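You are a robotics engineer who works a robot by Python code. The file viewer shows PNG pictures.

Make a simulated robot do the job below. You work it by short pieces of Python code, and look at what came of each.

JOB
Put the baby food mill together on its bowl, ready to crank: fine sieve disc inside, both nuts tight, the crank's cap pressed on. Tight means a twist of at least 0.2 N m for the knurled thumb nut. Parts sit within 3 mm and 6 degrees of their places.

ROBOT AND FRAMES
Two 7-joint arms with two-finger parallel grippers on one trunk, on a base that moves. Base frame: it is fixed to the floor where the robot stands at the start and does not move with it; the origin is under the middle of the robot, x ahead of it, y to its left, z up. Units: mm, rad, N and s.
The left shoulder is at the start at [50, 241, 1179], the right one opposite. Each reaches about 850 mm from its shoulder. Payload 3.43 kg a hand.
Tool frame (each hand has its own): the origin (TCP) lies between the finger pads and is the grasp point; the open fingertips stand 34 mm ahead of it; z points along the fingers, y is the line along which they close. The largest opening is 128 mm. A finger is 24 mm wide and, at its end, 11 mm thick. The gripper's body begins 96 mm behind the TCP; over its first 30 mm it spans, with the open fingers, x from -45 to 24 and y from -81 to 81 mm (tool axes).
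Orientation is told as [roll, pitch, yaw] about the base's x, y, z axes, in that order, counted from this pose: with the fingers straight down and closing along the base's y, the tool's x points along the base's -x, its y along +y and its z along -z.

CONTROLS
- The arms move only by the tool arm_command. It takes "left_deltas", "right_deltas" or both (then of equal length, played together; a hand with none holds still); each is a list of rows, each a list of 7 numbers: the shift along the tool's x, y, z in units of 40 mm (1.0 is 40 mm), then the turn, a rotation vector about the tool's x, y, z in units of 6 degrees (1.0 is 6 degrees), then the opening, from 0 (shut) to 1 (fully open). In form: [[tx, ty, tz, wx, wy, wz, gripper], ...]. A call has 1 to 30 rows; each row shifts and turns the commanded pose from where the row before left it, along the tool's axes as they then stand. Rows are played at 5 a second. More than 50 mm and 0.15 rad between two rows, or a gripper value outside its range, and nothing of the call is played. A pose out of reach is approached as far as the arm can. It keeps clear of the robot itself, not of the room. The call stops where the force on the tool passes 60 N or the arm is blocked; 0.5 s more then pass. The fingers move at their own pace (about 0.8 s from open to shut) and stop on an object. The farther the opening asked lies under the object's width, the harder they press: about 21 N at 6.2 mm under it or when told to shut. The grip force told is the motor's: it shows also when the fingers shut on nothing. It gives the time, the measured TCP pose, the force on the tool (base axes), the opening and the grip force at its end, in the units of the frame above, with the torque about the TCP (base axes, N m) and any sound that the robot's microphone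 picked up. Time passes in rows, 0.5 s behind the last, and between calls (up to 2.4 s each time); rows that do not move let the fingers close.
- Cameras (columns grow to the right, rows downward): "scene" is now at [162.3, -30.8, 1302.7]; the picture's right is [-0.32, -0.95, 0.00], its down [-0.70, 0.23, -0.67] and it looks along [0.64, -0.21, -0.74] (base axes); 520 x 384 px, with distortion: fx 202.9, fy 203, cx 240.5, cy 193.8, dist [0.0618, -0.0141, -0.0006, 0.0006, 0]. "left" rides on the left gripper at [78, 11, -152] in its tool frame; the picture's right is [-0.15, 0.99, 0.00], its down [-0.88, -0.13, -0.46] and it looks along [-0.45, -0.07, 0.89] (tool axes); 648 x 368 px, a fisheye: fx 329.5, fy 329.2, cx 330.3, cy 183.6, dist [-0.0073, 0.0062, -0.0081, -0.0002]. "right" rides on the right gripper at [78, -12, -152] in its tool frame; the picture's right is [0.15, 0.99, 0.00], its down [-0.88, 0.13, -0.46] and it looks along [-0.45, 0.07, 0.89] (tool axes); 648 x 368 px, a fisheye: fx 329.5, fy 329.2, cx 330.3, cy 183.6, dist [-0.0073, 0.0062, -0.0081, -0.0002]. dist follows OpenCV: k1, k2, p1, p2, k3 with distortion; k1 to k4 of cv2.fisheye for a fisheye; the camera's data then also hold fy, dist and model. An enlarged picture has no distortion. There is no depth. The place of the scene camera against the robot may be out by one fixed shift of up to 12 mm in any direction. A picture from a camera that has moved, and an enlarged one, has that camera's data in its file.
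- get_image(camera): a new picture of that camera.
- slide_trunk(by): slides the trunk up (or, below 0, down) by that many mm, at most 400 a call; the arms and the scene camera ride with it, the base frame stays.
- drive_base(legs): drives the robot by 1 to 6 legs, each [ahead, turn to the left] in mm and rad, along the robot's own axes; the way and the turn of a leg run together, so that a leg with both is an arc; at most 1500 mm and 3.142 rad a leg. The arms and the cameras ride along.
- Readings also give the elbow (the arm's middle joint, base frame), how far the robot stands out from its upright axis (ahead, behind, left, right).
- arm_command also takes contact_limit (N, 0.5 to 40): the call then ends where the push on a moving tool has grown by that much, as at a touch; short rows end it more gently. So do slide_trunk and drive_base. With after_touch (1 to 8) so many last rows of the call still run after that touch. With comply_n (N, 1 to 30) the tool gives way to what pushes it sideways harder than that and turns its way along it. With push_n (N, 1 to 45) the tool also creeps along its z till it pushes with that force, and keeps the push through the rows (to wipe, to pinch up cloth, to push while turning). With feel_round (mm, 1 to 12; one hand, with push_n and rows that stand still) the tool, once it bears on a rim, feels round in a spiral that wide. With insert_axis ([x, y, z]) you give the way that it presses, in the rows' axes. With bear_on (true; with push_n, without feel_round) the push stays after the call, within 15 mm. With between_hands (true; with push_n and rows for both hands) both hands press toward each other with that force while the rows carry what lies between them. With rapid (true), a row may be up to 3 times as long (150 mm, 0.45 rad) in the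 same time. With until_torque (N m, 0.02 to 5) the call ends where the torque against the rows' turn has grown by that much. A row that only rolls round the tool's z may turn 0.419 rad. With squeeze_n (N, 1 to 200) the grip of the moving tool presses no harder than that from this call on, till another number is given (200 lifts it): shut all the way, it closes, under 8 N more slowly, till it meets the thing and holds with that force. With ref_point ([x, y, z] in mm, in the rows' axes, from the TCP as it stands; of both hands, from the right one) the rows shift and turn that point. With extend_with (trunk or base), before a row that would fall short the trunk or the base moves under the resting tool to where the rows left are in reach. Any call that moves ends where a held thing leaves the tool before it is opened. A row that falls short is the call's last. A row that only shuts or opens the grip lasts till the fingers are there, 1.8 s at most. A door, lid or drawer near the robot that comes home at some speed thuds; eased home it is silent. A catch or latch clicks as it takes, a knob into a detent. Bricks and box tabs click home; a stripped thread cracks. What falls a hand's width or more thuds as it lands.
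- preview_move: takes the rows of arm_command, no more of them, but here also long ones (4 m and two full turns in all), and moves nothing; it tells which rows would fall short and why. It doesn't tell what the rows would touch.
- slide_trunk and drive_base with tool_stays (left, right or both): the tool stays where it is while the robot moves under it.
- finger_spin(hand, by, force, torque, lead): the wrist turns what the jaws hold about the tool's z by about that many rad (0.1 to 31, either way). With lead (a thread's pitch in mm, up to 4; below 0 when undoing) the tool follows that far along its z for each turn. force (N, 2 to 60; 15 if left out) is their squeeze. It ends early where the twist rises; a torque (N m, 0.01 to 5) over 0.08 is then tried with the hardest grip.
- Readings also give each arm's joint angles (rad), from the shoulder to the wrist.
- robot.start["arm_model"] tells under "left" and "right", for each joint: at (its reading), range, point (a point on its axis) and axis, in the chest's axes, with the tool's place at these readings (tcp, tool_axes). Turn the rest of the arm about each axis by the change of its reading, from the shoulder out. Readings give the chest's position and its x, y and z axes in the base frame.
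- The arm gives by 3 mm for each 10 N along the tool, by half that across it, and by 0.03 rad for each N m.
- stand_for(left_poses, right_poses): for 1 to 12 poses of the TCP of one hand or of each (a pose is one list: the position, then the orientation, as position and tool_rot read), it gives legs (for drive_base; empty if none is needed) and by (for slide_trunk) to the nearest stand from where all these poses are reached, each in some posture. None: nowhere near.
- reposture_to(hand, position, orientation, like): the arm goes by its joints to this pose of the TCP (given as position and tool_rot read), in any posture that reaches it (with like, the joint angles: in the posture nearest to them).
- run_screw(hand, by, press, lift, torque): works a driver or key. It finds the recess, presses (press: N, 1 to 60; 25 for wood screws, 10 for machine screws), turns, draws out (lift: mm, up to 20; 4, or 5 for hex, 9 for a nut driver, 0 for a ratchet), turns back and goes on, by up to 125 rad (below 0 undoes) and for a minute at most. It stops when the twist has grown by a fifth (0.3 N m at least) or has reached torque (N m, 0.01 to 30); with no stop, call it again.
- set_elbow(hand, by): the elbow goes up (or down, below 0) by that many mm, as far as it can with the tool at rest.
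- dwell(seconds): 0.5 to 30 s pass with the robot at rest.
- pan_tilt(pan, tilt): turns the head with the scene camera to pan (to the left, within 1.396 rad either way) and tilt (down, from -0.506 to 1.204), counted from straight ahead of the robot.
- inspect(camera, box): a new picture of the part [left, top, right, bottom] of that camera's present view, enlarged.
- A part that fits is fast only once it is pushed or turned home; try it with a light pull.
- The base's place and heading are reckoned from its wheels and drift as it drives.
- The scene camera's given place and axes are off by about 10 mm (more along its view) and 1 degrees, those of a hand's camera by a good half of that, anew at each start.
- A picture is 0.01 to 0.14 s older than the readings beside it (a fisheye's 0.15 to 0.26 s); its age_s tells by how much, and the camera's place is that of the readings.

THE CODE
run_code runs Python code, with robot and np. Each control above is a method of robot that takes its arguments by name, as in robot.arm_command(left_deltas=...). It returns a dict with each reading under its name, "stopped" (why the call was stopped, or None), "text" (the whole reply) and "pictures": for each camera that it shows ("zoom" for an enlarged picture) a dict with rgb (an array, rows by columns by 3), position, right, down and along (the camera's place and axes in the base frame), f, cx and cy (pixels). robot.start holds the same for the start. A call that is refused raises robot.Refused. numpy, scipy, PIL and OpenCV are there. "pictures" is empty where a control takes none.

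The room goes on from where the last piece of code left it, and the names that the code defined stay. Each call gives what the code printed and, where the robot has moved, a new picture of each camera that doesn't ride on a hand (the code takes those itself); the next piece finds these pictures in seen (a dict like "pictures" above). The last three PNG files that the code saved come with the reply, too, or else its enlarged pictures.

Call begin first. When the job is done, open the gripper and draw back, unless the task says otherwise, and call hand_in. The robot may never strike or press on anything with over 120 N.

Request:
begin()

```text
The code runs in /workdir/runs/start0.
t: 0.0
left_position: [304.4, -21.4, 1178.0]
left_tool_rot: [-0.002, -0.001, 0.001]
left_wrist_force: [0.5, 0.0, 0.0]
left_torque: [-0.02, 0.02, 0.0]
left_opening: 128.1
left_gripper_force: 0.1
left_joint angles: [2.152, 0.166, -1.389, 1.688, -0.96, 1.745, -1.506]
left_elbow: [304.9, 273.8, 1352.3]
right_position: [320.0, -393.3, 1228.6]
right_tool_rot: [0.001, 0.0, 0.0]
right_wrist_force: [0.9, 0.2, 0.1]
right_torque: [0.02, 0.0, 0.02]
right_opening: 128.1
right_gripper_force: 0.1
right_joint angles: [0.059, 2.161, 0.45, 1.749, -0.86, 1.885, -2.724]
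right_elbow: [55.4, -493.0, 1355.1]
trunk travel left (down, up): [-350.0, 51.0]
robot x, y, heading: [-3.3, 1.2, -0.006]
stands out: [372.0, 280.0, 326.0, 566.0]
chest position: [0.7, -0.1, 1178.8]
chest axes: [[1.0, 0.0, 0.0], [0.0, 1.0, 0.0], [0.0, 0.0, 1.0]]
head pan, tilt: [-0.323, 0.833]
at 0 s; pictures: scene
```

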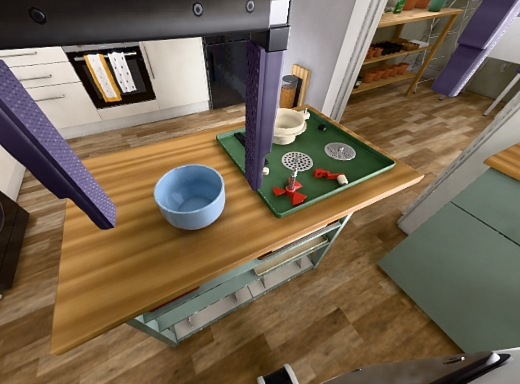

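```python
from PIL import Image
import cv2, json
def save(p,name,scale=1):
    im=Image.fromarray(p['rgb'])
    if scale!=1: im=im.resize((int(im.width*scale),int(im.height*scale)),Image.LANCZOS)
    im.save(name)
print({k:v for k,v in robot.start.items() if k not in('pictures','text')})
r=robot.inspect(camera='scene',box=[210,90,400,230]); print(r['text'])
z=r['pictures']['zoom']; print({k:v for k,v in z.items() if k!='rgb'}, z['rgb'].shape)
save(z,'z.png')
for c in ['left','right']:
    r=robot.get_image(camera=c); p=r['pictures'][c]; save(p,c+'.png',1.5); print({k:v for k,v in p.items() if k!='rgb'})
```

```text
{'stopped': None, 't': 0.0, 'left_position': [304.4, -21.4, 1178.0], 'left_tool_rot': [-0.002, -0.001, 0.001], 'left_wrist_force': [0.5, 0.0, 0.0], 'left_torque': [-0.02, 0.02, 0.0], 'left_opening': 128.1, 'left_gripper_force': 0.1, 'left_joint angles': [2.152, 0.166, -1.389, 1.688, -0.96, 1.745, -1.506], 'left_elbow': [304.9, 273.8, 1352.3], 'right_position': [320.0, -393.3, 1228.6], 'right_tool_rot': [0.001, 0.0, 0.0], 'right_wrist_force': [0.9, 0.2, 0.1], 'right_torque': [0.02, 0.0, 0.02], 'right_opening': 128.1, 'right_gripper_force': 0.1, 'right_joint angles': [0.059, 2.161, 0.45, 1.749, -0.86, 1.885, -2.724], 'right_elbow': [55.4, -493.0, 1355.1], 'trunk travel left (down, up)': [-350.0, 51.0], 'robot x, y, heading': [-3.3, 1.2, -0.006], 'stands out': [372.0, 280.0, 326.0, 566.0], 'chest position': [0.7, -0.1, 1178.8], 'chest axes': [[1.0, 0.0, 0.0], [0.0, 1.0, 0.0], [0.0, 0.0, 1.0]], 'head pan, tilt': [-0.323, 0.833], 'arm_model': {'left': {'at': [2.15164, 0.16493, -1.38876, 1.68826, -0.95923, 1.74498, -1.50674], 'range': [[-1.15192, 2.96706], [-0.40143, 2.56563], [-2.56563, 2.56563], [0.03491, 2.51327], [-2.86234, 2.86234], [-2.00713, 2.00713], [-3.00197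, 3.00197]], 'point': [[50.0, 176.7, 0.0], [50.0, 241.1, 0.0], [126.7, 256.4, 50.3], [306.3, 272.7, 172.6], [316.9, 179.3, 200.7], [304.4, -21.2, 236.4], [304.5, -21.2, 181.4]], 'axis': [[0.0, -1.0, 0.0], [-0.5488, 0.0, 0.836], [-0.8246, -0.1642, -0.5413], [0.5646, -0.1786, -0.8058], [0.0612, 0.9827, -0.1749], [0.9981, -0.0621, 0.0005], [-0.0004, 0.0016, 1.0]], 'slides': [False, False, False, False, False, False, False], 'tcp': [304.5, -21.5, 0.4], 'tool_axes': [[-1.0, -0.002, -0.0004], [-0.002, 1.0, -0.0016], [0.0004, -0.0016, -1.0]]}, 'right': {'at': [0.05899, 2.16002, 0.45029, 1.7483, -0.86097, 1.88565, -2.72498], 'range': [[-1.15192, 2.96706], [-0.40143, 2.56563], [-2.56563, 2.56563], [0.03491, 2.51327], [-2.86234, 2.86234], [-2.00713, 2.00713], [-3.00197, 3.00197]], 'point': [[50.0, -176.8, 0.0], [50.0, -241.2, 0.0], [47.0, -318.5, 51.6], [57.4, -494.1, 180.2], [143.3, -472.6, 222.4], [320.7, -394.1, 285.6], [320.7, -394.1, 230.6]], 'axis': [[0.0, -1.0, 0.0], [-0.9983, 0.0, -0.0589], [-0.0327, -0.8314, 0.5547], [-0.4786, 0.5003, 0.7216], [0.8694, 0.3849, 0.3098], [-0.405, 0.9143, 0.0006], [-0.0001, 0.0006, -1.0]], 'slides': [False, False, False, False, False, False, False], 'tcp': [320.7, -393.9, 49.6], 'tool_axes': [[-1.0, -0.0004, 0.0001], [-0.0004, 1.0, 0.0006], [-0.0001, 0.0006, -1.0]]}}}
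2.79 times; it has an f, cx and cy of its own
{'position': array([ 162.3,  -30.8, 1302.7]), 'right': array([-0.3168, -0.9485,  0.    ]), 'down': array([-0.7014,  0.2343, -0.6732]), 'along': array([ 0.6385, -0.2133, -0.7395]), 'f': 566.0, 'cx': 87.1, 'cy': 284.5, 'age_s': 0.036} (385, 520, 3)
{'position': array([ 226.3,   -9.5, 1331.7]), 'right': array([ 0.1443,  0.9895, -0.0026]), 'down': array([ 0.8811, -0.1273,  0.4556]), 'along': array([ 0.4504, -0.068 , -0.8902]), 'f': 329.5, 'cx': 330.3, 'cy': 183.6, 'fy': 329.2, 'dist': array([-0.0073,  0.0062, -0.0081, -0.0002]), 'model': 'fisheye', 'age_s': 0.24}
{'position': array([ 243.3, -405.4, 1380.9]), 'right': array([-1.467e-01,  9.892e-01, -4.000e-04]), 'down': array([0.8804, 0.1308, 0.4557]), 'along': array([ 0.4508,  0.0664, -0.8901]), 'f': 329.5, 'cx': 330.3, 'cy': 183.6, 'fy': 329.2, 'dist': array([-0.0073,  0.0062, -0.0081, -0.0002]), 'model': 'fisheye', 'age_s': 0.19}
at 0 s; pictures: z.png, left.png, right.png
```

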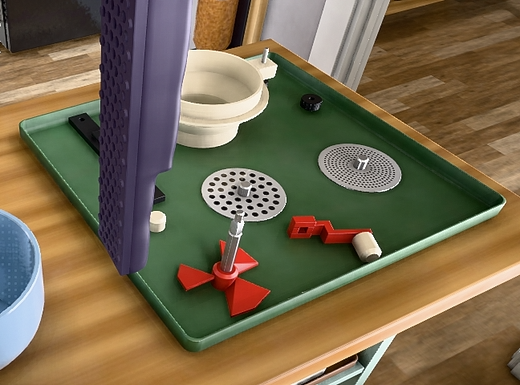

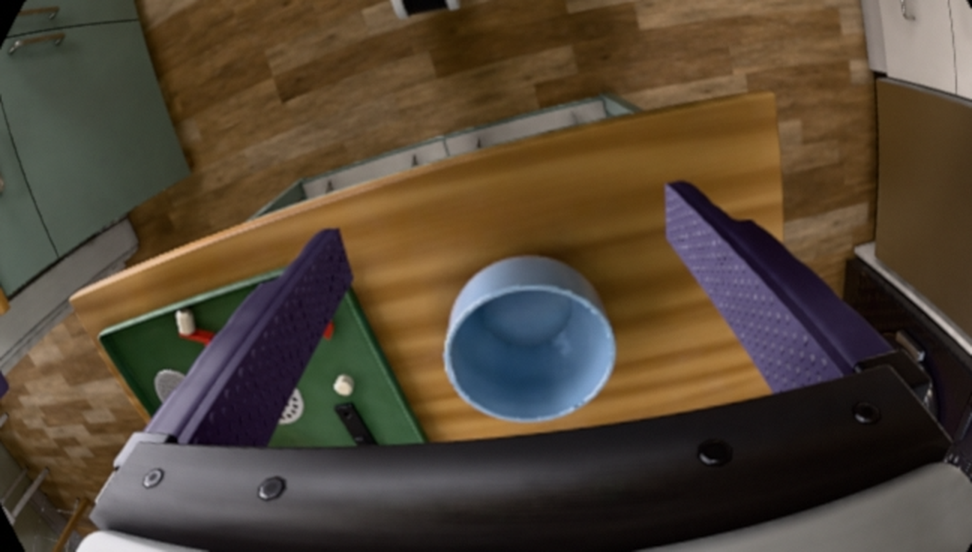

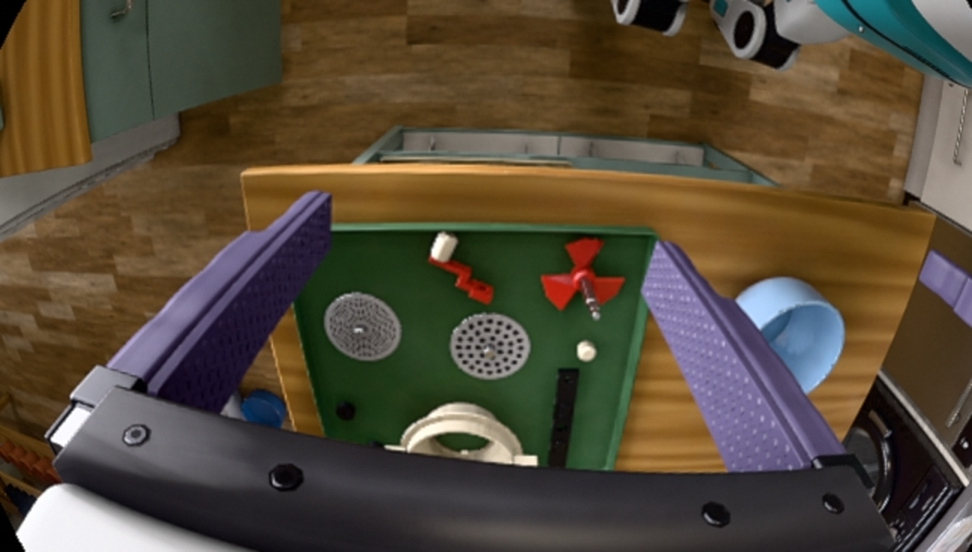

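```python
from scipy.spatial.transform import Rotation as Ro
R0=np.diag([-1.,1,-1])
def rpy2R(r): return Ro.from_euler('xyz',r).as_matrix()@R0
def R2rpy(R): return Ro.from_matrix(R@R0.T).as_euler('xyz')
def ray(p,u,v):
    x=(u-p['cx'])/p['f']; y=(v-p['cy'])/p.get('fy',p['f'])
    if 'dist' in p and p.get('dist') is not None:
        K=np.array([[p['f'],0,p['cx']],[0,p.get('fy',p['f']),p['cy']],[0,0,1.]])
        pt=np.array([[[u,v]]],float)
        if p.get('model')=='fisheye': x,y=cv2.fisheye.undistortPoints(pt,K,np.array(p['dist'],float))[0,0]
        else: x,y=cv2.undistortPoints(pt,K,np.array(p['dist'],float))[0,0]
    d=np.array(p['right'])*x+np.array(p['down'])*y+np.array(p['along'])
    return np.array(p['position'],float),d/np.linalg.norm(d)
def onz(p,u,v,z):
    o,d=ray(p,u,v); return o+d*(z-o[2])/d[2]
def proj(p,P):
    P=np.atleast_2d(np.array(P,float))-np.array(p['position'])
    c=np.stack([P@np.array(p['right']),P@np.array(p['down']),P@np.array(p['along'])],1)
    K=np.array([[p['f'],0,p['cx']],[0,p.get('fy',p['f']),p['cy']],[0,0,1.]])
    if p.get('dist') is not None:
        if p.get('model')=='fisheye': o=cv2.fisheye.projectPoints(c[None],np.zeros(3),np.zeros(3),K,np.array(p['dist'],float))[0][0]
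        else: o=cv2.projectPoints(c,np.zeros(3),np.zeros(3),K,np.array(p['dist'],float))[0][:,0]
    else: o=np.stack([c[:,0]/c[:,2]*K[0,0]+K[0,2],c[:,1]/c[:,2]*K[1,1]+K[1,2]],1)
    return o
def tri(*obs):
    A=np.zeros((3,3));b=np.zeros(3);rs=[]
    for p,u,v in obs:
        o,d=ray(p,u,v);M=np.eye(3)-np.outer(d,d);A+=M;b+=M@o;rs.append((o,M))
    X=np.linalg.solve(A,b)
    return X,[round(float(np.linalg.norm(M@(X-o))),1) for o,M in rs]
np.set_printoptions(precision=3,suppress=True,linewidth=150)
PL=robot.get_image(camera='left')['pictures']['left']
PR=robot.get_image(camera='right')['pictures']['right']
PS=robot.start['pictures']['scene']
print(tri((PR,586/1.5,350/1.5),(PL,344/1.5,384/1.5),(PS,266,170)))
print(tri((PR,445/1.5,246/1.5),(PL,186/1.5,321/1.5),(PS,342,179)))
print(tri((PR,658/1.5,231/1.5),(PS,279,216)))
r=robot.inspect(camera='scene',box=[262,95,342,150]); save(r['pictures']['zoom'],'z.png',1.8)
r=robot.inspect(camera='scene',box=[262,150,362,215]); save(r['pictures']['zoom'],'z2.png',1.8)
r=robot.inspect(camera='right',box=[200,140,440,320]); save(r['pictures']['zoom'],'z3.png',1.8)
```

```text
(array([ 570.066, -245.331,  899.166]), [1.6, 7.7, 6.2])
(array([ 458.696, -425.904,  904.351]), [1.9, 8.3, 8.5])
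(array([ 403.64 , -207.528,  911.46 ]), [0.3, 0.3])
at 0 s; pictures: z.png, z2.png, z3.png
```

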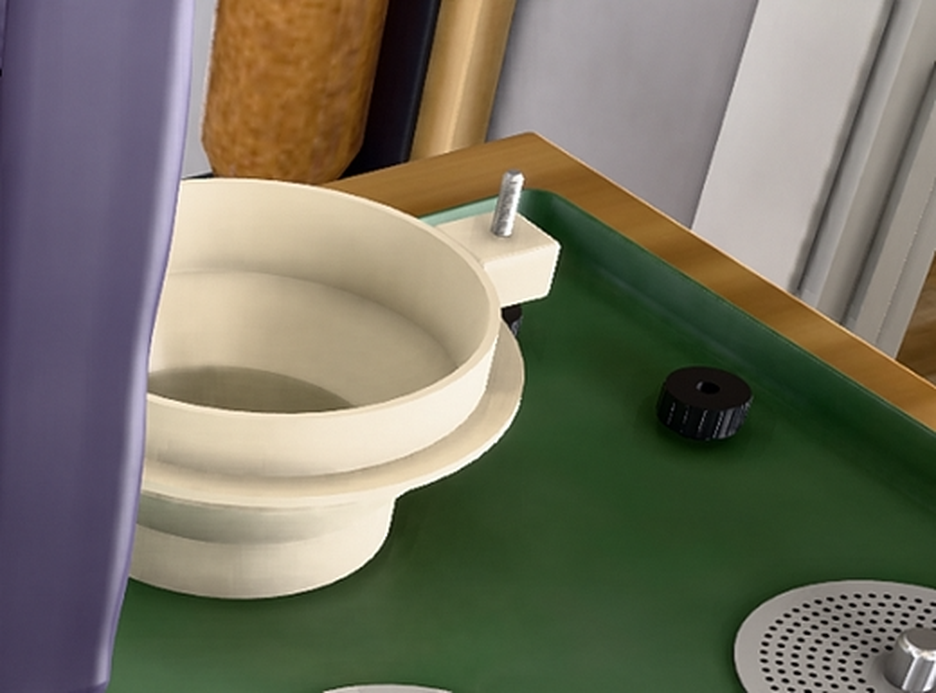

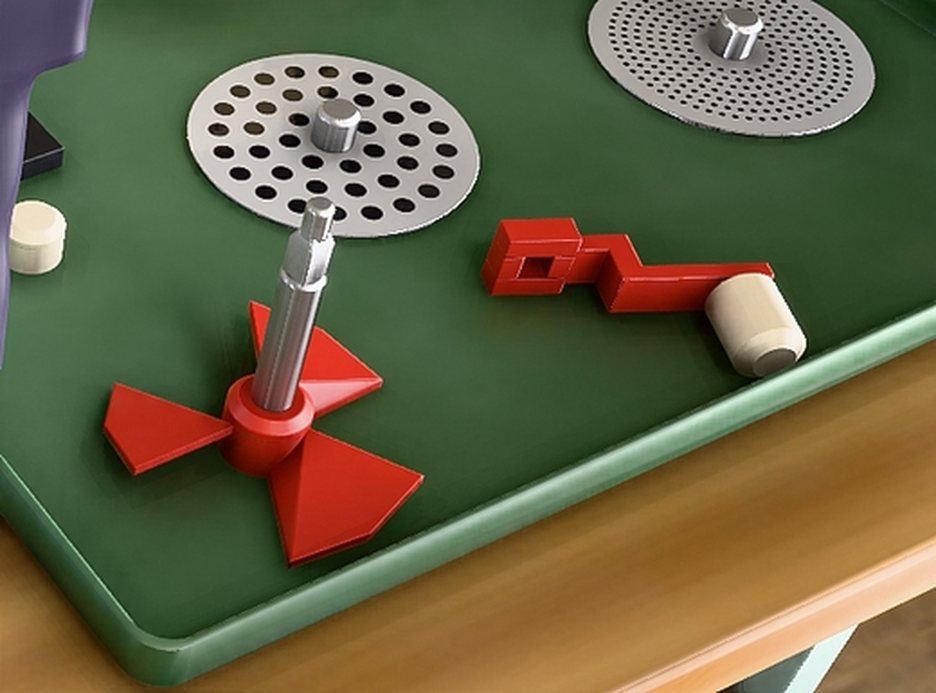

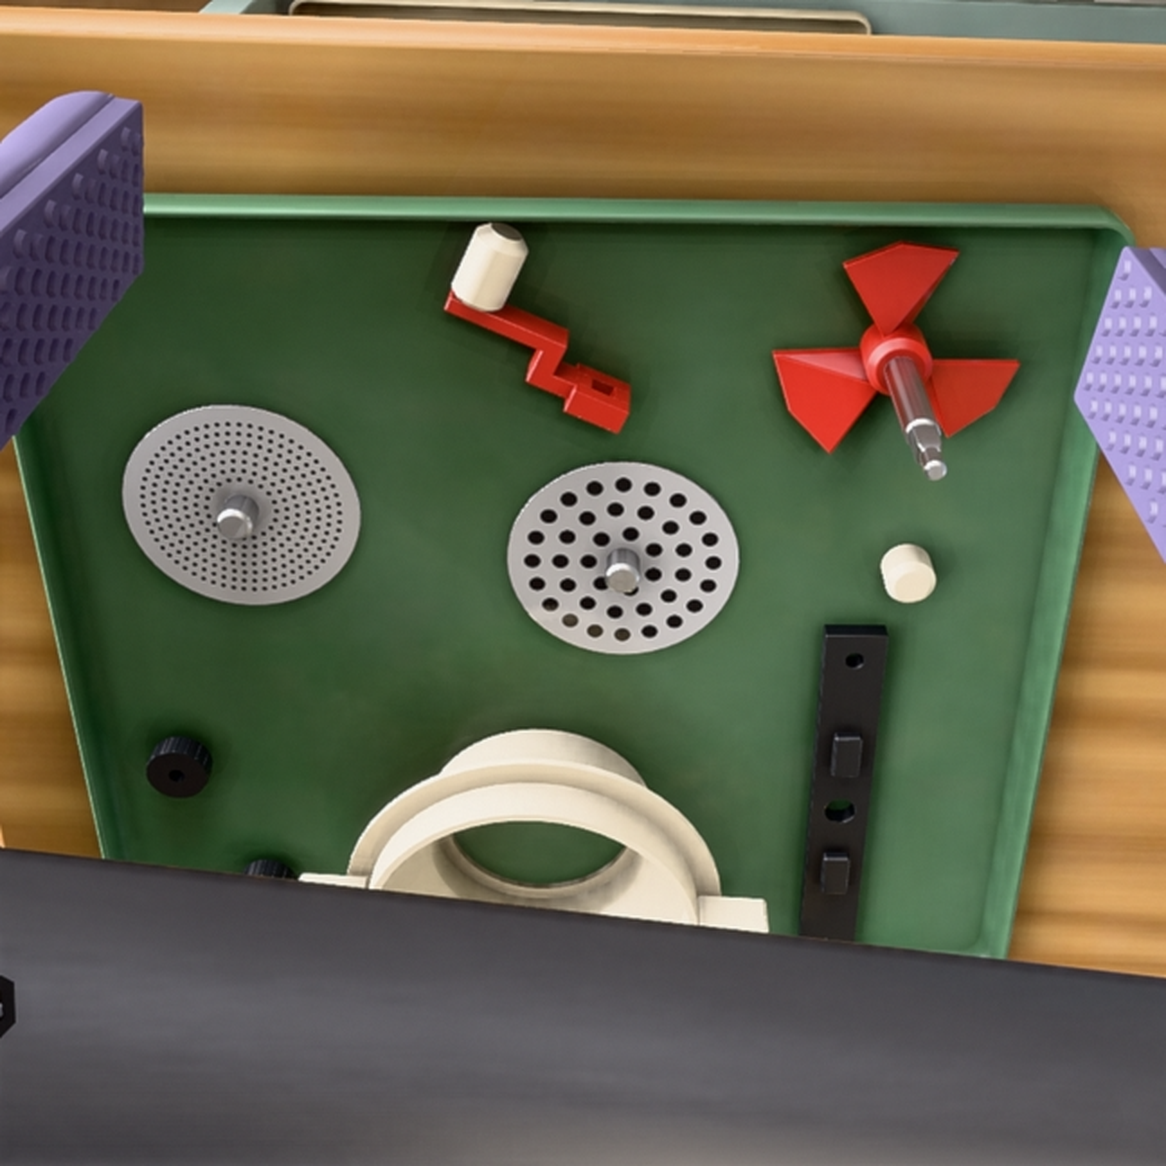

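```python
S={}
def upd(r):
    for k,v in r.items():
        if k not in('pictures','text'): S[k]=v
    return r
upd(robot.start)
def pose(h): return np.array(S[h+'_position'],float), rpy2R(S[h+'_tool_rot'])
G={'left':1.0,'right':1.0}
def rows_to(h,P,R,g=None,step=35.,astep=0.12,start=None,nmin=1):
    p0,Rc=pose(h) if start is None else start
    g=G[h] if g is None else g
    P=np.array(P,float)
    rv=Ro.from_matrix(Rc.T@R).as_rotvec()
    n=max(nmin,int(np.ceil(np.linalg.norm(P-p0)/step)),int(np.ceil(np.linalg.norm(rv)/astep)))
    rows=[];dR=Ro.from_rotvec(rv/n).as_matrix()
    for i in range(n):
        d=Rc.T@((P-p0)/n)
        rows.append(list(map(float,list(d/40)+list(rv/n/np.radians(6))+[g])))
        Rc=Rc@dR
    return rows
def st(h):
    print(h,'t',S['t'],'pos',S[h+'_position'],'rot',S[h+'_tool_rot'],'F',S[h+'_wrist_force'],'T',S[h+'_torque'],'open',S[h+'_opening'],'gf',S[h+'_gripper_force'],'stop',S.get('stopped'))
def cmd(h,rows,**kw):
    r=upd(robot.arm_command(**{h+'_deltas':rows},**kw)); G[h]=rows[-1][6]; return r
def mv(h,P=None,rpy=None,g=None,step=35.,astep=0.12,R=None,quiet=False,nmin=1,**kw):
    p0,Rc=pose(h)
    if P is None:P=p0
    if R is None: R=Rc if rpy is None else rpy2R(rpy)
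    rows=rows_to(h,P,R,g,step,astep,nmin=nmin)
    while rows:
        r=cmd(h,rows[:30],**kw); rows=rows[30:]
        if r['stopped']: break
    if not quiet: st(h)
    err=np.linalg.norm(pose(h)[0]-np.array(P))
    if r['stopped'] or err>4: print('ERR',round(err,1),r['text'][:900])
    return r
def prev(h,P,rpy=None,R=None):
    R=rpy2R(rpy) if R is None else R
    rows=rows_to(h,P,R,step=100,astep=0.3)
    return robot.preview_move(**{h+'_deltas':rows})['text']
def img(c): return robot.get_image(camera=c)['pictures'][c]
def zoom(c,box,name=None,scale=1):
    p=robot.inspect(camera=c,box=[int(round(b)) for b in box])['pictures']['zoom']
    if name: save(p,name,scale)
    return p
for P in [(500,-380,1150),(600,-380,1100),(650,-380,950),(700,-380,950),(700,-250,950)]:
    print(P,prev('right',P,[0,0,0]))
print(robot.get_image(camera='right').keys())
# table geometry
for uv in [(49,353),(424,175),(307,105),(70,160)]: print(uv,onz(PS,*uv,885))
for uv in [(175,346),(313,270),(352,215),(150,340)]: print(uv,onz(PS,*uv,100))
```

```text
(500, -380, 1150) every row is in reach
(600, -380, 1100) right hand would fall short: row 4 (row 4: joint 1, 2, 7 at its end (1 is at the shoulder); short by 8.0 mm and 0.0 rad; another posture of the arm reaches the last pose; with extend_with the robot looks for a place from which the rows are in reach)
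(650, -380, 950) right hand would fall short: row 5 (row 5: joint 1, 2, 7 at its end (1 is at the shoulder); short by 73.0 mm and 0.0 rad; no clear posture reaches the last pose from here; it does with the base 100.0 mm ahead and 0.0 to the left; it does with the tool turned by [0.0, -0.262, 0.0] rad about the base axes; with extend_with the robot looks for a place from which the rows are in reach)
(700, -380, 950) right hand would fall short: row 4, 5 (row 4: joint 1, 2, 7 at its end (1 is at the shoulder); short by 33.0 mm and 0.0 rad; no clear posture reaches the last pose from here; it does with the base 100.0 mm ahead and 0.0 to the left; it does with the tool turned by [0.0, -0.524, 0.0] rad about the base axes; with extend_with the robot looks for a place from which the rows are in reach)
(700, -250, 950) right hand would fall short: row 4, 5 (row 4: joint 1, 2 at its end (1 is at the shoulder); short by 54.0 mm and 0.0 rad; no clear posture reaches the last pose from here; it does with the base 100.0 mm ahead and 0.0 to the left; it does with the tool turned by [0.0, -0.524, 0.0] rad about the base axes; with extend_with the robot looks for a place from which the rows are in reach)
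dict_keys(['stopped', 'text', 'taken', 'pictures'])
(49, 353) [297.179 241.874 885.   ]
(424, 175) [ 423.615 -681.065  885.   ]
(307, 105) [ 939.718 -605.41   885.   ]
(70, 160) [829.339 312.898 885.   ]
(175, 346) [385.31  217.871 100.   ]
(313, 270) [ 487.836 -590.878  100.   ]
(352, 215) [  750.405 -1073.521   100.   ]
(150, 340) [447.279 327.008 100.   ]
at 0 s; pictures: scene
```

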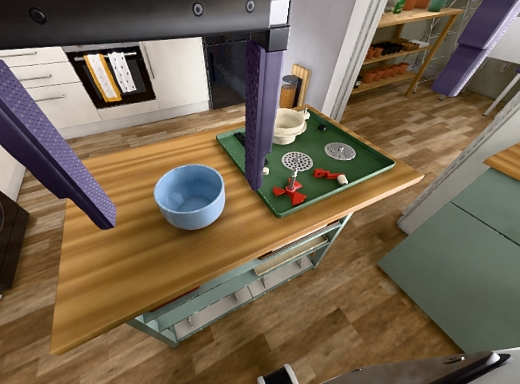

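```python
print(prev('left',(330,280,1180),[0,0,0]))
mv('left',(330,280,1180),[0,0,0])
mv('right',(500,-380,1150),[0,0,0])
PR2=img('right'); save(PR2,'right.png',1.5)
PL2=img('left'); save(PL2,'left.png',1.5)
upd(robot.pan_tilt(pan=0,tilt=1.2)); P=img('scene'); save(P,'s.png',2); print(S)
```

```text
every row is in reach
left t 2.5 pos [328.0, 280.7, 1180.5] rot [-0.004, -0.001, 0.001] F [0.5, -0.6, 0.2] T [-0.01, 0.01, -0.01] open 128.1 gf 0.0 stop None
right t 4.2 pos [499.6, -382.2, 1147.7] rot [-0.003, 0.0, 0.003] F [-0.2, 0.0, -0.8] T [-0.01, -0.03, -0.01] open 128.1 gf 0.0 stop None
{'stopped': None, 't': 5.5, 'left_position': [327.9, 280.5, 1180.4], 'left_tool_rot': [-0.002, -0.001, 0.001], 'left_wrist_force': [-0.1, -0.4, 0.2], 'left_torque': [0.0, -0.02, -0.03], 'left_opening': 128.1, 'left_gripper_force': 0.1, 'left_joint angles': [2.297, 1.073, -1.593, 1.983, -0.974, 1.974, -2.11], 'left_elbow': [172.9, 504.4, 1289.9], 'right_position': [500.0, -382.0, 1147.6], 'right_tool_rot': [-0.001, -0.002, 0.003], 'right_wrist_force': [0.0, -1.0, 0.5], 'right_torque': [0.0, 0.02, -0.04], 'right_opening': 128.1, 'right_gripper_force': 0.1, 'right_joint angles': [-0.679, 2.381, 0.749, 1.274, -0.969, 1.646, -2.869], 'right_elbow': [206.5, -447.4, 1348.0], 'trunk travel left (down, up)': [-350.0, 51.0], 'robot x, y, heading': [-3.3, 1.2, -0.006], 'stands out': [545.0, 280.0, 567.0, 517.0], 'chest position': [0.7, -0.1, 1178.6], 'chest axes': [[1.0, 0.0, 0.0], [0.0, 1.0, 0.0], [0.0, 0.0, 1.0]], 'head pan, tilt': [0.002, 1.199], 'arm_model': {'left': {'at': [2.15164, 0.16493, -1.38876, 1.68826, -0.95923, 1.74498, -1.50674], 'range': [[-1.15192, 2.96706], [-0.40143, 2.56563], [-2.56563, 2.56563], [0.03491, 2.51327], [-2.86234, 2.86234], [-2.00713, 2.00713], [-3.00197, 3.00197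]], 'point': [[50.0, 176.7, 0.0], [50.0, 241.1, 0.0], [126.7, 256.4, 50.3], [306.3, 272.7, 172.6], [316.9, 179.3, 200.7], [304.4, -21.2, 236.4], [304.5, -21.2, 181.4]], 'axis': [[0.0, -1.0, 0.0], [-0.5488, 0.0, 0.836], [-0.8246, -0.1642, -0.5413], [0.5646, -0.1786, -0.8058], [0.0612, 0.9827, -0.1749], [0.9981, -0.0621, 0.0005], [-0.0004, 0.0016, 1.0]], 'slides': [False, False, False, False, False, False, False], 'tcp': [304.5, -21.5, 0.4], 'tool_axes': [[-1.0, -0.002, -0.0004], [-0.002, 1.0, -0.0016], [0.0004, -0.0016, -1.0]]}, 'right': {'at': [0.05899, 2.16002, 0.45029, 1.7483, -0.86097, 1.88565, -2.72498], 'range': [[-1.15192, 2.96706], [-0.40143, 2.56563], [-2.56563, 2.56563], [0.03491, 2.51327], [-2.86234, 2.86234], [-2.00713, 2.00713], [-3.00197, 3.00197]], 'point': [[50.0, -176.8, 0.0], [50.0, -241.2, 0.0], [47.0, -318.5, 51.6], [57.4, -494.1, 180.2], [143.3, -472.6, 222.4], [320.7, -394.1, 285.6], [320.7, -394.1, 230.6]], 'axis': [[0.0, -1.0, 0.0], [-0.9983, 0.0, -0.0589], [-0.0327, -0.8314, 0.5547], [-0.4786, 0.5003, 0.7216], [0.8694, 0.3849, 0.3098], [-0.405, 0.9143, 0.0006], [-0.0001, 0.0006, -1.0]], 'slides': [False, False, False, False, False, False, False], 'tcp': [320.7, -393.9, 49.6], 'tool_axes': [[-1.0, -0.0004, 0.0001], [-0.0004, 1.0, 0.0006], [-0.0001, 0.0006, -1.0]]}}, "left joints allow a turn about the tool's z of": [0.873, -5.236], "right joints allow a turn about the tool's z of": [5.934, -0.175]}
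at 5 s; pictures: scene, right.png, left.png, s.png
```

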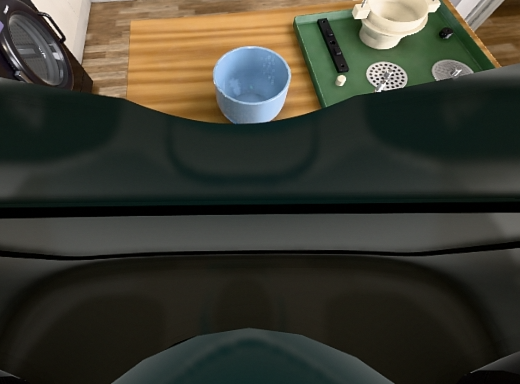

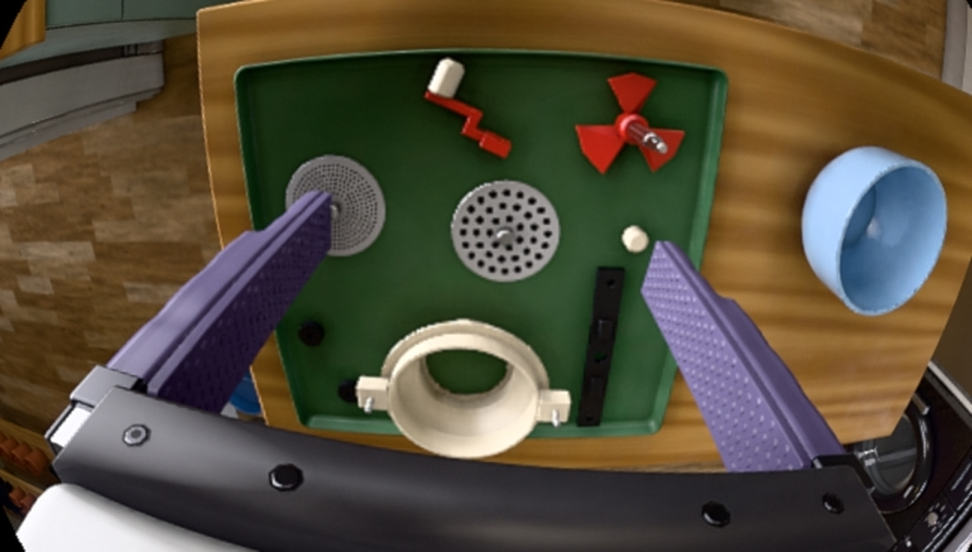

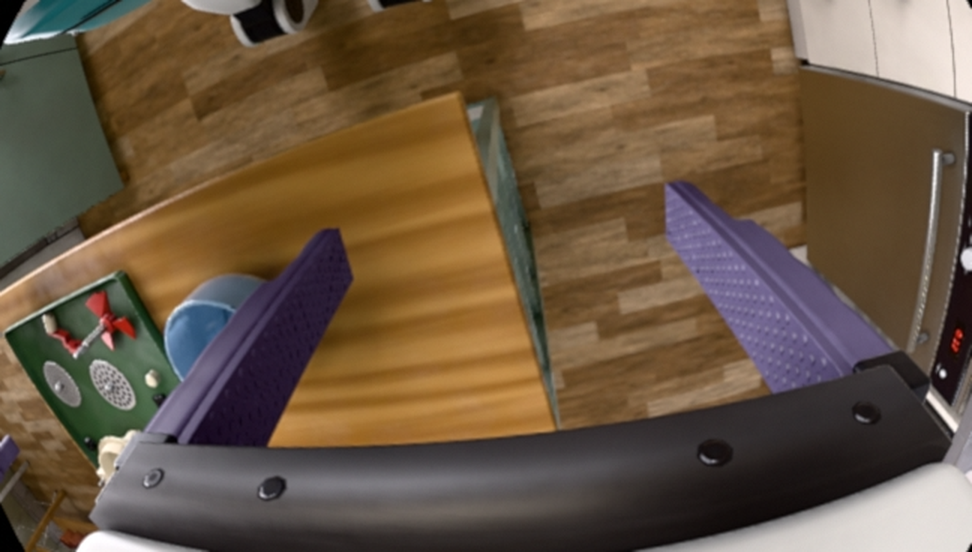

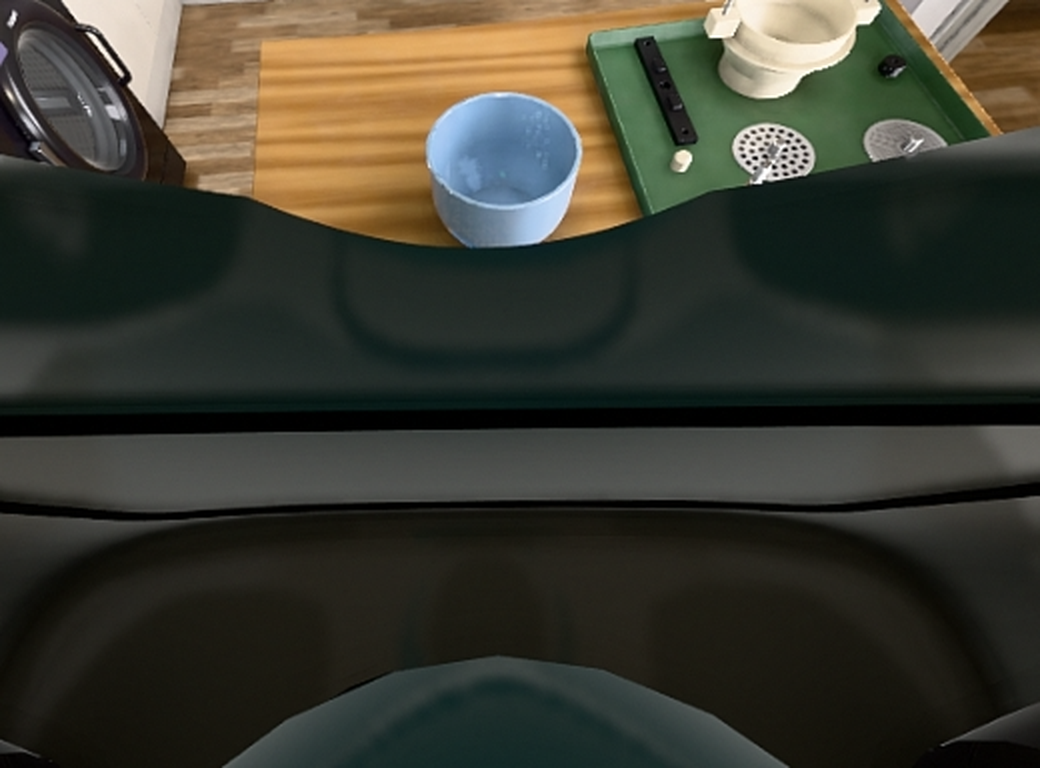

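```python
upd(robot.pan_tilt(pan=-0.3,tilt=0.8))
print(prev('left',(300,280,1150),[-0.5,0.4,0]))
for uv in [(270,25),(245,42),(400,5)]: print(onz(PL2,uv[0]/1.5,uv[1]/1.5,60))
for uv in [(650,25),(760,60)]: print(onz(PR,uv[0]/1.5,uv[1]/1.5,60))
print(robot.stand_for(right_poses=[[780,-520,920,0,0,0],[690,-550,920,0,0,0],[530,-15,1100,0,0,0],[470,-250,950,0,0,0]])['text'])
mv('left',(300,280,1150),[-0.5,0.4,0])
PL3=img('left'); save(PL3,'left.png',1.5)
```

```text
every row is in reach
[  72.314 -287.973   60.   ]
[  95.877 -372.701   60.   ]
[111.203  68.443  60.   ]
[116.254 -11.989  60.   ]
[120.502 336.258  60.   ]
legs: [[0.0, -0.983], [270.4, 0.0], [0.0, 1.506]]
by: -100.0
left t 8.4 pos [300.6, 279.3, 1149.7] rot [-0.5, 0.403, 0.005] F [0.3, -0.8, 0.0] T [0.0, -0.04, 0.01] open 128.1 gf 0.2 stop None
at 8 s; pictures: scene, left.png
```

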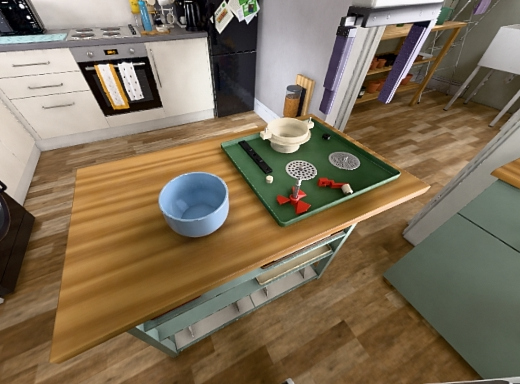

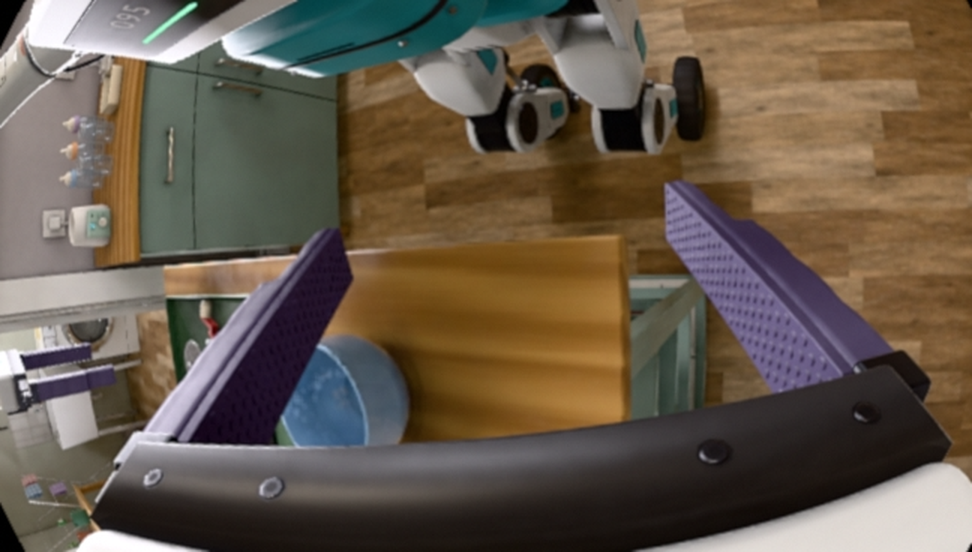

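```python
s=1.5
print('rknee',tri((PL3,500/s,150/s),(PR,648/s,28/s),(PL2,268/s,40/s)))
print('lknee',tri((PL3,625/s,150/s),(PR,755/s,60/s),(PL2,400/s,5/s)))
print('table corner L',tri((PL3,623/s,237/s),(PL2,459/s,93/s),(PL,773/s,93/s)))
print('table corner R',tri((PR,244/s,171/s),(PR2,198/s,12/s),(PL,70/s,299/s)))
print('cap',tri((PR,586/s,350/s),(PR2,635/s,239/s)))
print('nut',tri((PR,345/s,411/s),(PR2,311/s,333/s)))
for z in (700,800,900,1000): print(onz(PL3,310/s,76/s,z), onz(PR,900/s,70/s,z), onz(PL3,180/s,55/s,z+150))
print('cab',onz(PS,378,263,0),onz(PS,487,160,885))
```

```text
rknee (array([ 153.565, -126.377,  435.997]), [4.2, 5.7, 1.8])
lknee (array([150.578, 127.219, 413.137]), [5.6, 6.4, 3.0])
table corner L (array([290.81 , 253.041, 888.463]), [1.7, 2.2, 0.6])
table corner R (array([ 407.563, -674.122,  873.837]), [1.7, 2.4, 1.4])
cap (array([ 566.366, -247.155,  907.924]), [1.7, 1.7])
nut (array([ 717.297, -539.505,  904.417]), [1.3, 1.3])
[  19.848 -409.8    700.   ] [ 96.337 271.166 700.   ] [ -69.578 -737.949  850.   ]
[  63.002 -280.998  800.   ] [117.921 171.803 800.   ] [   7.864 -493.187  950.   ]
[ 106.156 -152.195  900.   ] [139.504  72.439 900.   ] [  85.306 -248.425 1050.   ]
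[ 149.31   -23.392 1000.   ] [ 161.088  -26.924 1000.   ] [ 162.747   -3.664 1150.   ]
cab [  429.874 -1058.76      0.   ] [ 415.923 -911.643  885.   ]
at 8 s; pictures: none, as the robot has not moved
```

```python
print('wheel',onz(PL3,703/s,100/s,90),onz(PL3,690/s,141/s,90),onz(PL3,690/s,58/s,90))
print('cart',tri((PL3,700/s,280/s),(PL2,495/s,98/s),(PL,605/s,95/s)))
mv('left',(300,260,1180),[0,0,0])
mv('right',(330,-300,1180),[0,0,0])
r=upd(robot.drive_base(legs=[[0,-1.445],[200,0],[0,1.57]])); print(r['text'])
```

```text
wheel [-35.911 234.634  90.   ] [ 68.555 203.408  90.   ] [-145.963  202.722   90.   ]
cart (array([399.946, 254.034,  39.523]), [12.0, 12.7, 4.0])
left t 9.9 pos [300.3, 262.1, 1181.2] rot [0.003, -0.006, -0.006] F [1.0, -1.3, -0.1] T [0.02, -0.03, -0.02] open 128.1 gf 0.1 stop None
right t 11.5 pos [330.1, -297.9, 1184.1] rot [-0.002, -0.003, -0.001] F [0.3, 0.2, -0.5] T [-0.02, 0.05, 0.02] open 128.1 gf 0.0 stop None
ERR 4.6 t: 11.5
left_position: [300.6, 262.4, 1181.0]
left_tool_rot: [0.0, -0.001, -0.006]
left_wrist_force: [-0.8, -0.2, -1.0]
left_torque: [-0.02, -0.01, -0.02]
left_opening: 128.1
left_gripper_force: 0.0
left_joint angles: [2.337, 1.066, -1.578, 2.065, -0.897, 1.951, -2.016]
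left_elbow: [171.1, 501.4, 1295.7]
right_position: [330.1, -297.9, 1184.1]
right_tool_rot: [-0.002, -0.003, -0.001]
right_wrist_force: [0.3, 0.2, -0.5]
right_torque: [-0.02, 0.05, 0.02]
right_opening: 128.1
right_gripper_force: 0.0
right_joint angles: [-0.234, 2.173, 0.785, 1.955, -0.841, 1.738, -2.382]
right_elbow: [106.2, -488.3, 1358.3]
right joints allow a turn about the tool's z of: [5.585, -0.698]
trunk travel left (down, up): [-350.0, 51.0]
robot x, y, heading: [-3.3, 1.2, -0.006]
stands out: [379.0, 280.0, 564.0, 562.0]
chest position: [0.1, -0.2, 1177.9]
chest axes: [[1.0, 0.0, -0.0001], [0.0, 1.0, 0.0], [0.0001,
t: 20.6
left_position: [290.1, 89.5, 1180.4]
left_tool_rot: [0.0, -0.003, 0.103]
left_wrist_force: [-0.6, 0.6, 0.2]
left_torque: [0.01, 0.0, -0.01]
left_opening: 128.1
left_gripper_force: 0.0
left_joint angles: [2.335, 1.068, -1.574, 2.066, -0.897, 1.951, -2.016]
left_elbow: [134.4, 313.8, 1295.8]
right_position: [382.2, -464.9, 1184.3]
right_tool_rot: [-0.002, 0.0, 0.11]
right_wrist_force: [0.5, 0.6, 0.0]
right_torque: [0.02, -0.01, 0.0]
right_opening: 128.1
right_gripper_force: 0.1
right_joint angles: [-0.236, 2.173, 0.784, 1.95, -0.84, 1.74, -2.388]
right_elbow: [179.6, -680.9, 1355.7]
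trunk travel left (down, up): [-350.0, 52.0]
robot x, y, heading: [17.9, -203.0, 0.115]
stands out: [380.0, 280.0, 564.0, 563.0]
chest position: [19.8, -203.2, 1177.6]
chest axes: [[0.994, 0.109, 0.0], [-0.109, 0.994, 0.0002], [0.0, -0.0002, 1.0]]
head pan, tilt: [-0.302, 0.799]
at 21 s; pictures: scene
```

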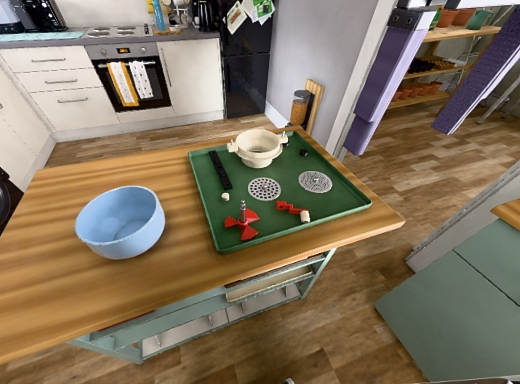

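```python
P=seen['scene']
for uv in [(0,364),(405,225),(200,288)]: 
    X=onz(P,*uv,885); print(X, (X[:2]-np.array([17.9,-203]))@np.array([np.cos(.115),np.sin(.115)]))
r=upd(robot.drive_base(legs=[[100,0],[0,0.17]],contact_limit=10)); print(r['text'])
```

```text
[300.268 139.401 885.   ] 319.79248739695106
[ 406.725 -667.08   885.   ] 333.0049024952448
[ 348.885 -165.633  885.   ] 333.0865847161339
t: 24.7
left_position: [336.0, 141.6, 1180.3]
left_tool_rot: [0.001, -0.001, 0.27]
left_wrist_force: [0.2, 0.3, 0.1]
left_torque: [-0.04, 0.01, 0.02]
left_opening: 128.1
left_gripper_force: 0.1
left_joint angles: [2.335, 1.068, -1.574, 2.066, -0.897, 1.951, -2.016]
left_elbow: [144.2, 335.5, 1294.1]
right_position: [518.1, -390.0, 1184.3]
right_tool_rot: [-0.004, -0.001, 0.28]
right_wrist_force: [0.3, 1.6, -0.4]
right_torque: [0.01, 0.0, 0.02]
right_opening: 128.1
right_gripper_force: 0.1
right_joint angles: [-0.237, 2.175, 0.784, 1.95, -0.84, 1.74, -2.388]
right_elbow: [357.8, -633.4, 1355.6]
trunk travel left (down, up): [-350.0, 52.0]
robot x, y, heading: [118.0, -186.9, 0.283]
stands out: [380.0, 280.0, 564.0, 562.0]
chest position: [117.9, -193.7, 1178.9]
chest axes: [[0.9618, 0.2738, 0.0], [-0.2738, 0.9618, -0.0001], [0.0, 0.0001, 1.0]]
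head pan, tilt: [-0.302, 0.799]
at 25 s; pictures: scene
```

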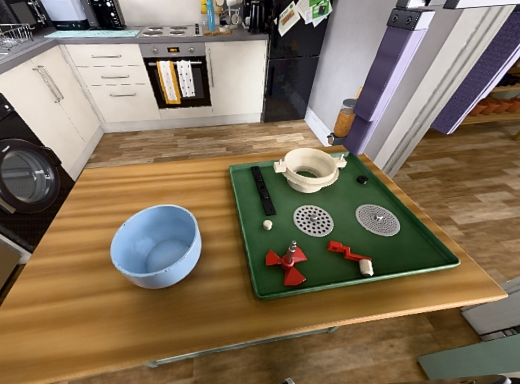

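```python
def look(c,P,half=54,name=None,scale=1,base=None):
    p=img(c) if base is None else base
    u,v=proj(p,P)[0]
    W,H=p['rgb'].shape[1],p['rgb'].shape[0]
    u=min(max(u,half),W-half); v=min(max(v,half),H-half)
    return zoom(c,[u-half,v-half,u+half,v+half],name,scale)
mv('right',(540,-370,1110),[0,0,0.1])
p=img('right'); save(p,'right.png',1.5)
z=look('right',(575,-385,895),60,'z.png',1.3)
print({k:v for k,v in z.items() if k!='rgb'}, z['rgb'].shape)
print({k:v for k,v in p.items() if k!='rgb'})
P0,Rr=pose('right'); print(Rr.T@(p['position']-P0), Rr.T@p['right'],Rr.T@p['down'],Rr.T@p['along'])
z2=look('right',(730,-385,950),90,'z2.png',1.5)
```

```text
right t 25.8 pos [541.5, -369.9, 1109.6] rot [0.0, 0.004, 0.098] F [-0.1, -0.5, -0.4] T [0.02, 0.02, 0.0] open 128.1 gf 0.0 stop None
{'position': array([ 467.2, -388.6, 1264.8]), 'right': array([-0.241,  0.971,  0.002]), 'down': array([0.865, 0.214, 0.453]), 'along': array([ 0.439,  0.111, -0.891]), 'f': 1651.9, 'cx': 434.9, 'cy': 666.3, 'age_s': 0.183} (648, 648, 3)
{'position': array([ 467.2, -388.6, 1264.8]), 'right': array([-0.241,  0.971,  0.002]), 'down': array([0.865, 0.214, 0.453]), 'along': array([ 0.439,  0.111, -0.891]), 'f': 329.5, 'cx': 330.3, 'cy': 183.6, 'fy': 329.2, 'dist': array([-0.007,  0.006, -0.008, -0.   ]), 'model': 'fisheye', 'age_s': 0.183}
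[  76.393  -11.341 -154.896] [ 0.145  0.989 -0.002] [-0.88   0.129 -0.457] [-0.452  0.068  0.89 ]
at 26 s; pictures: scene, right.png, z.png, z2.png
```

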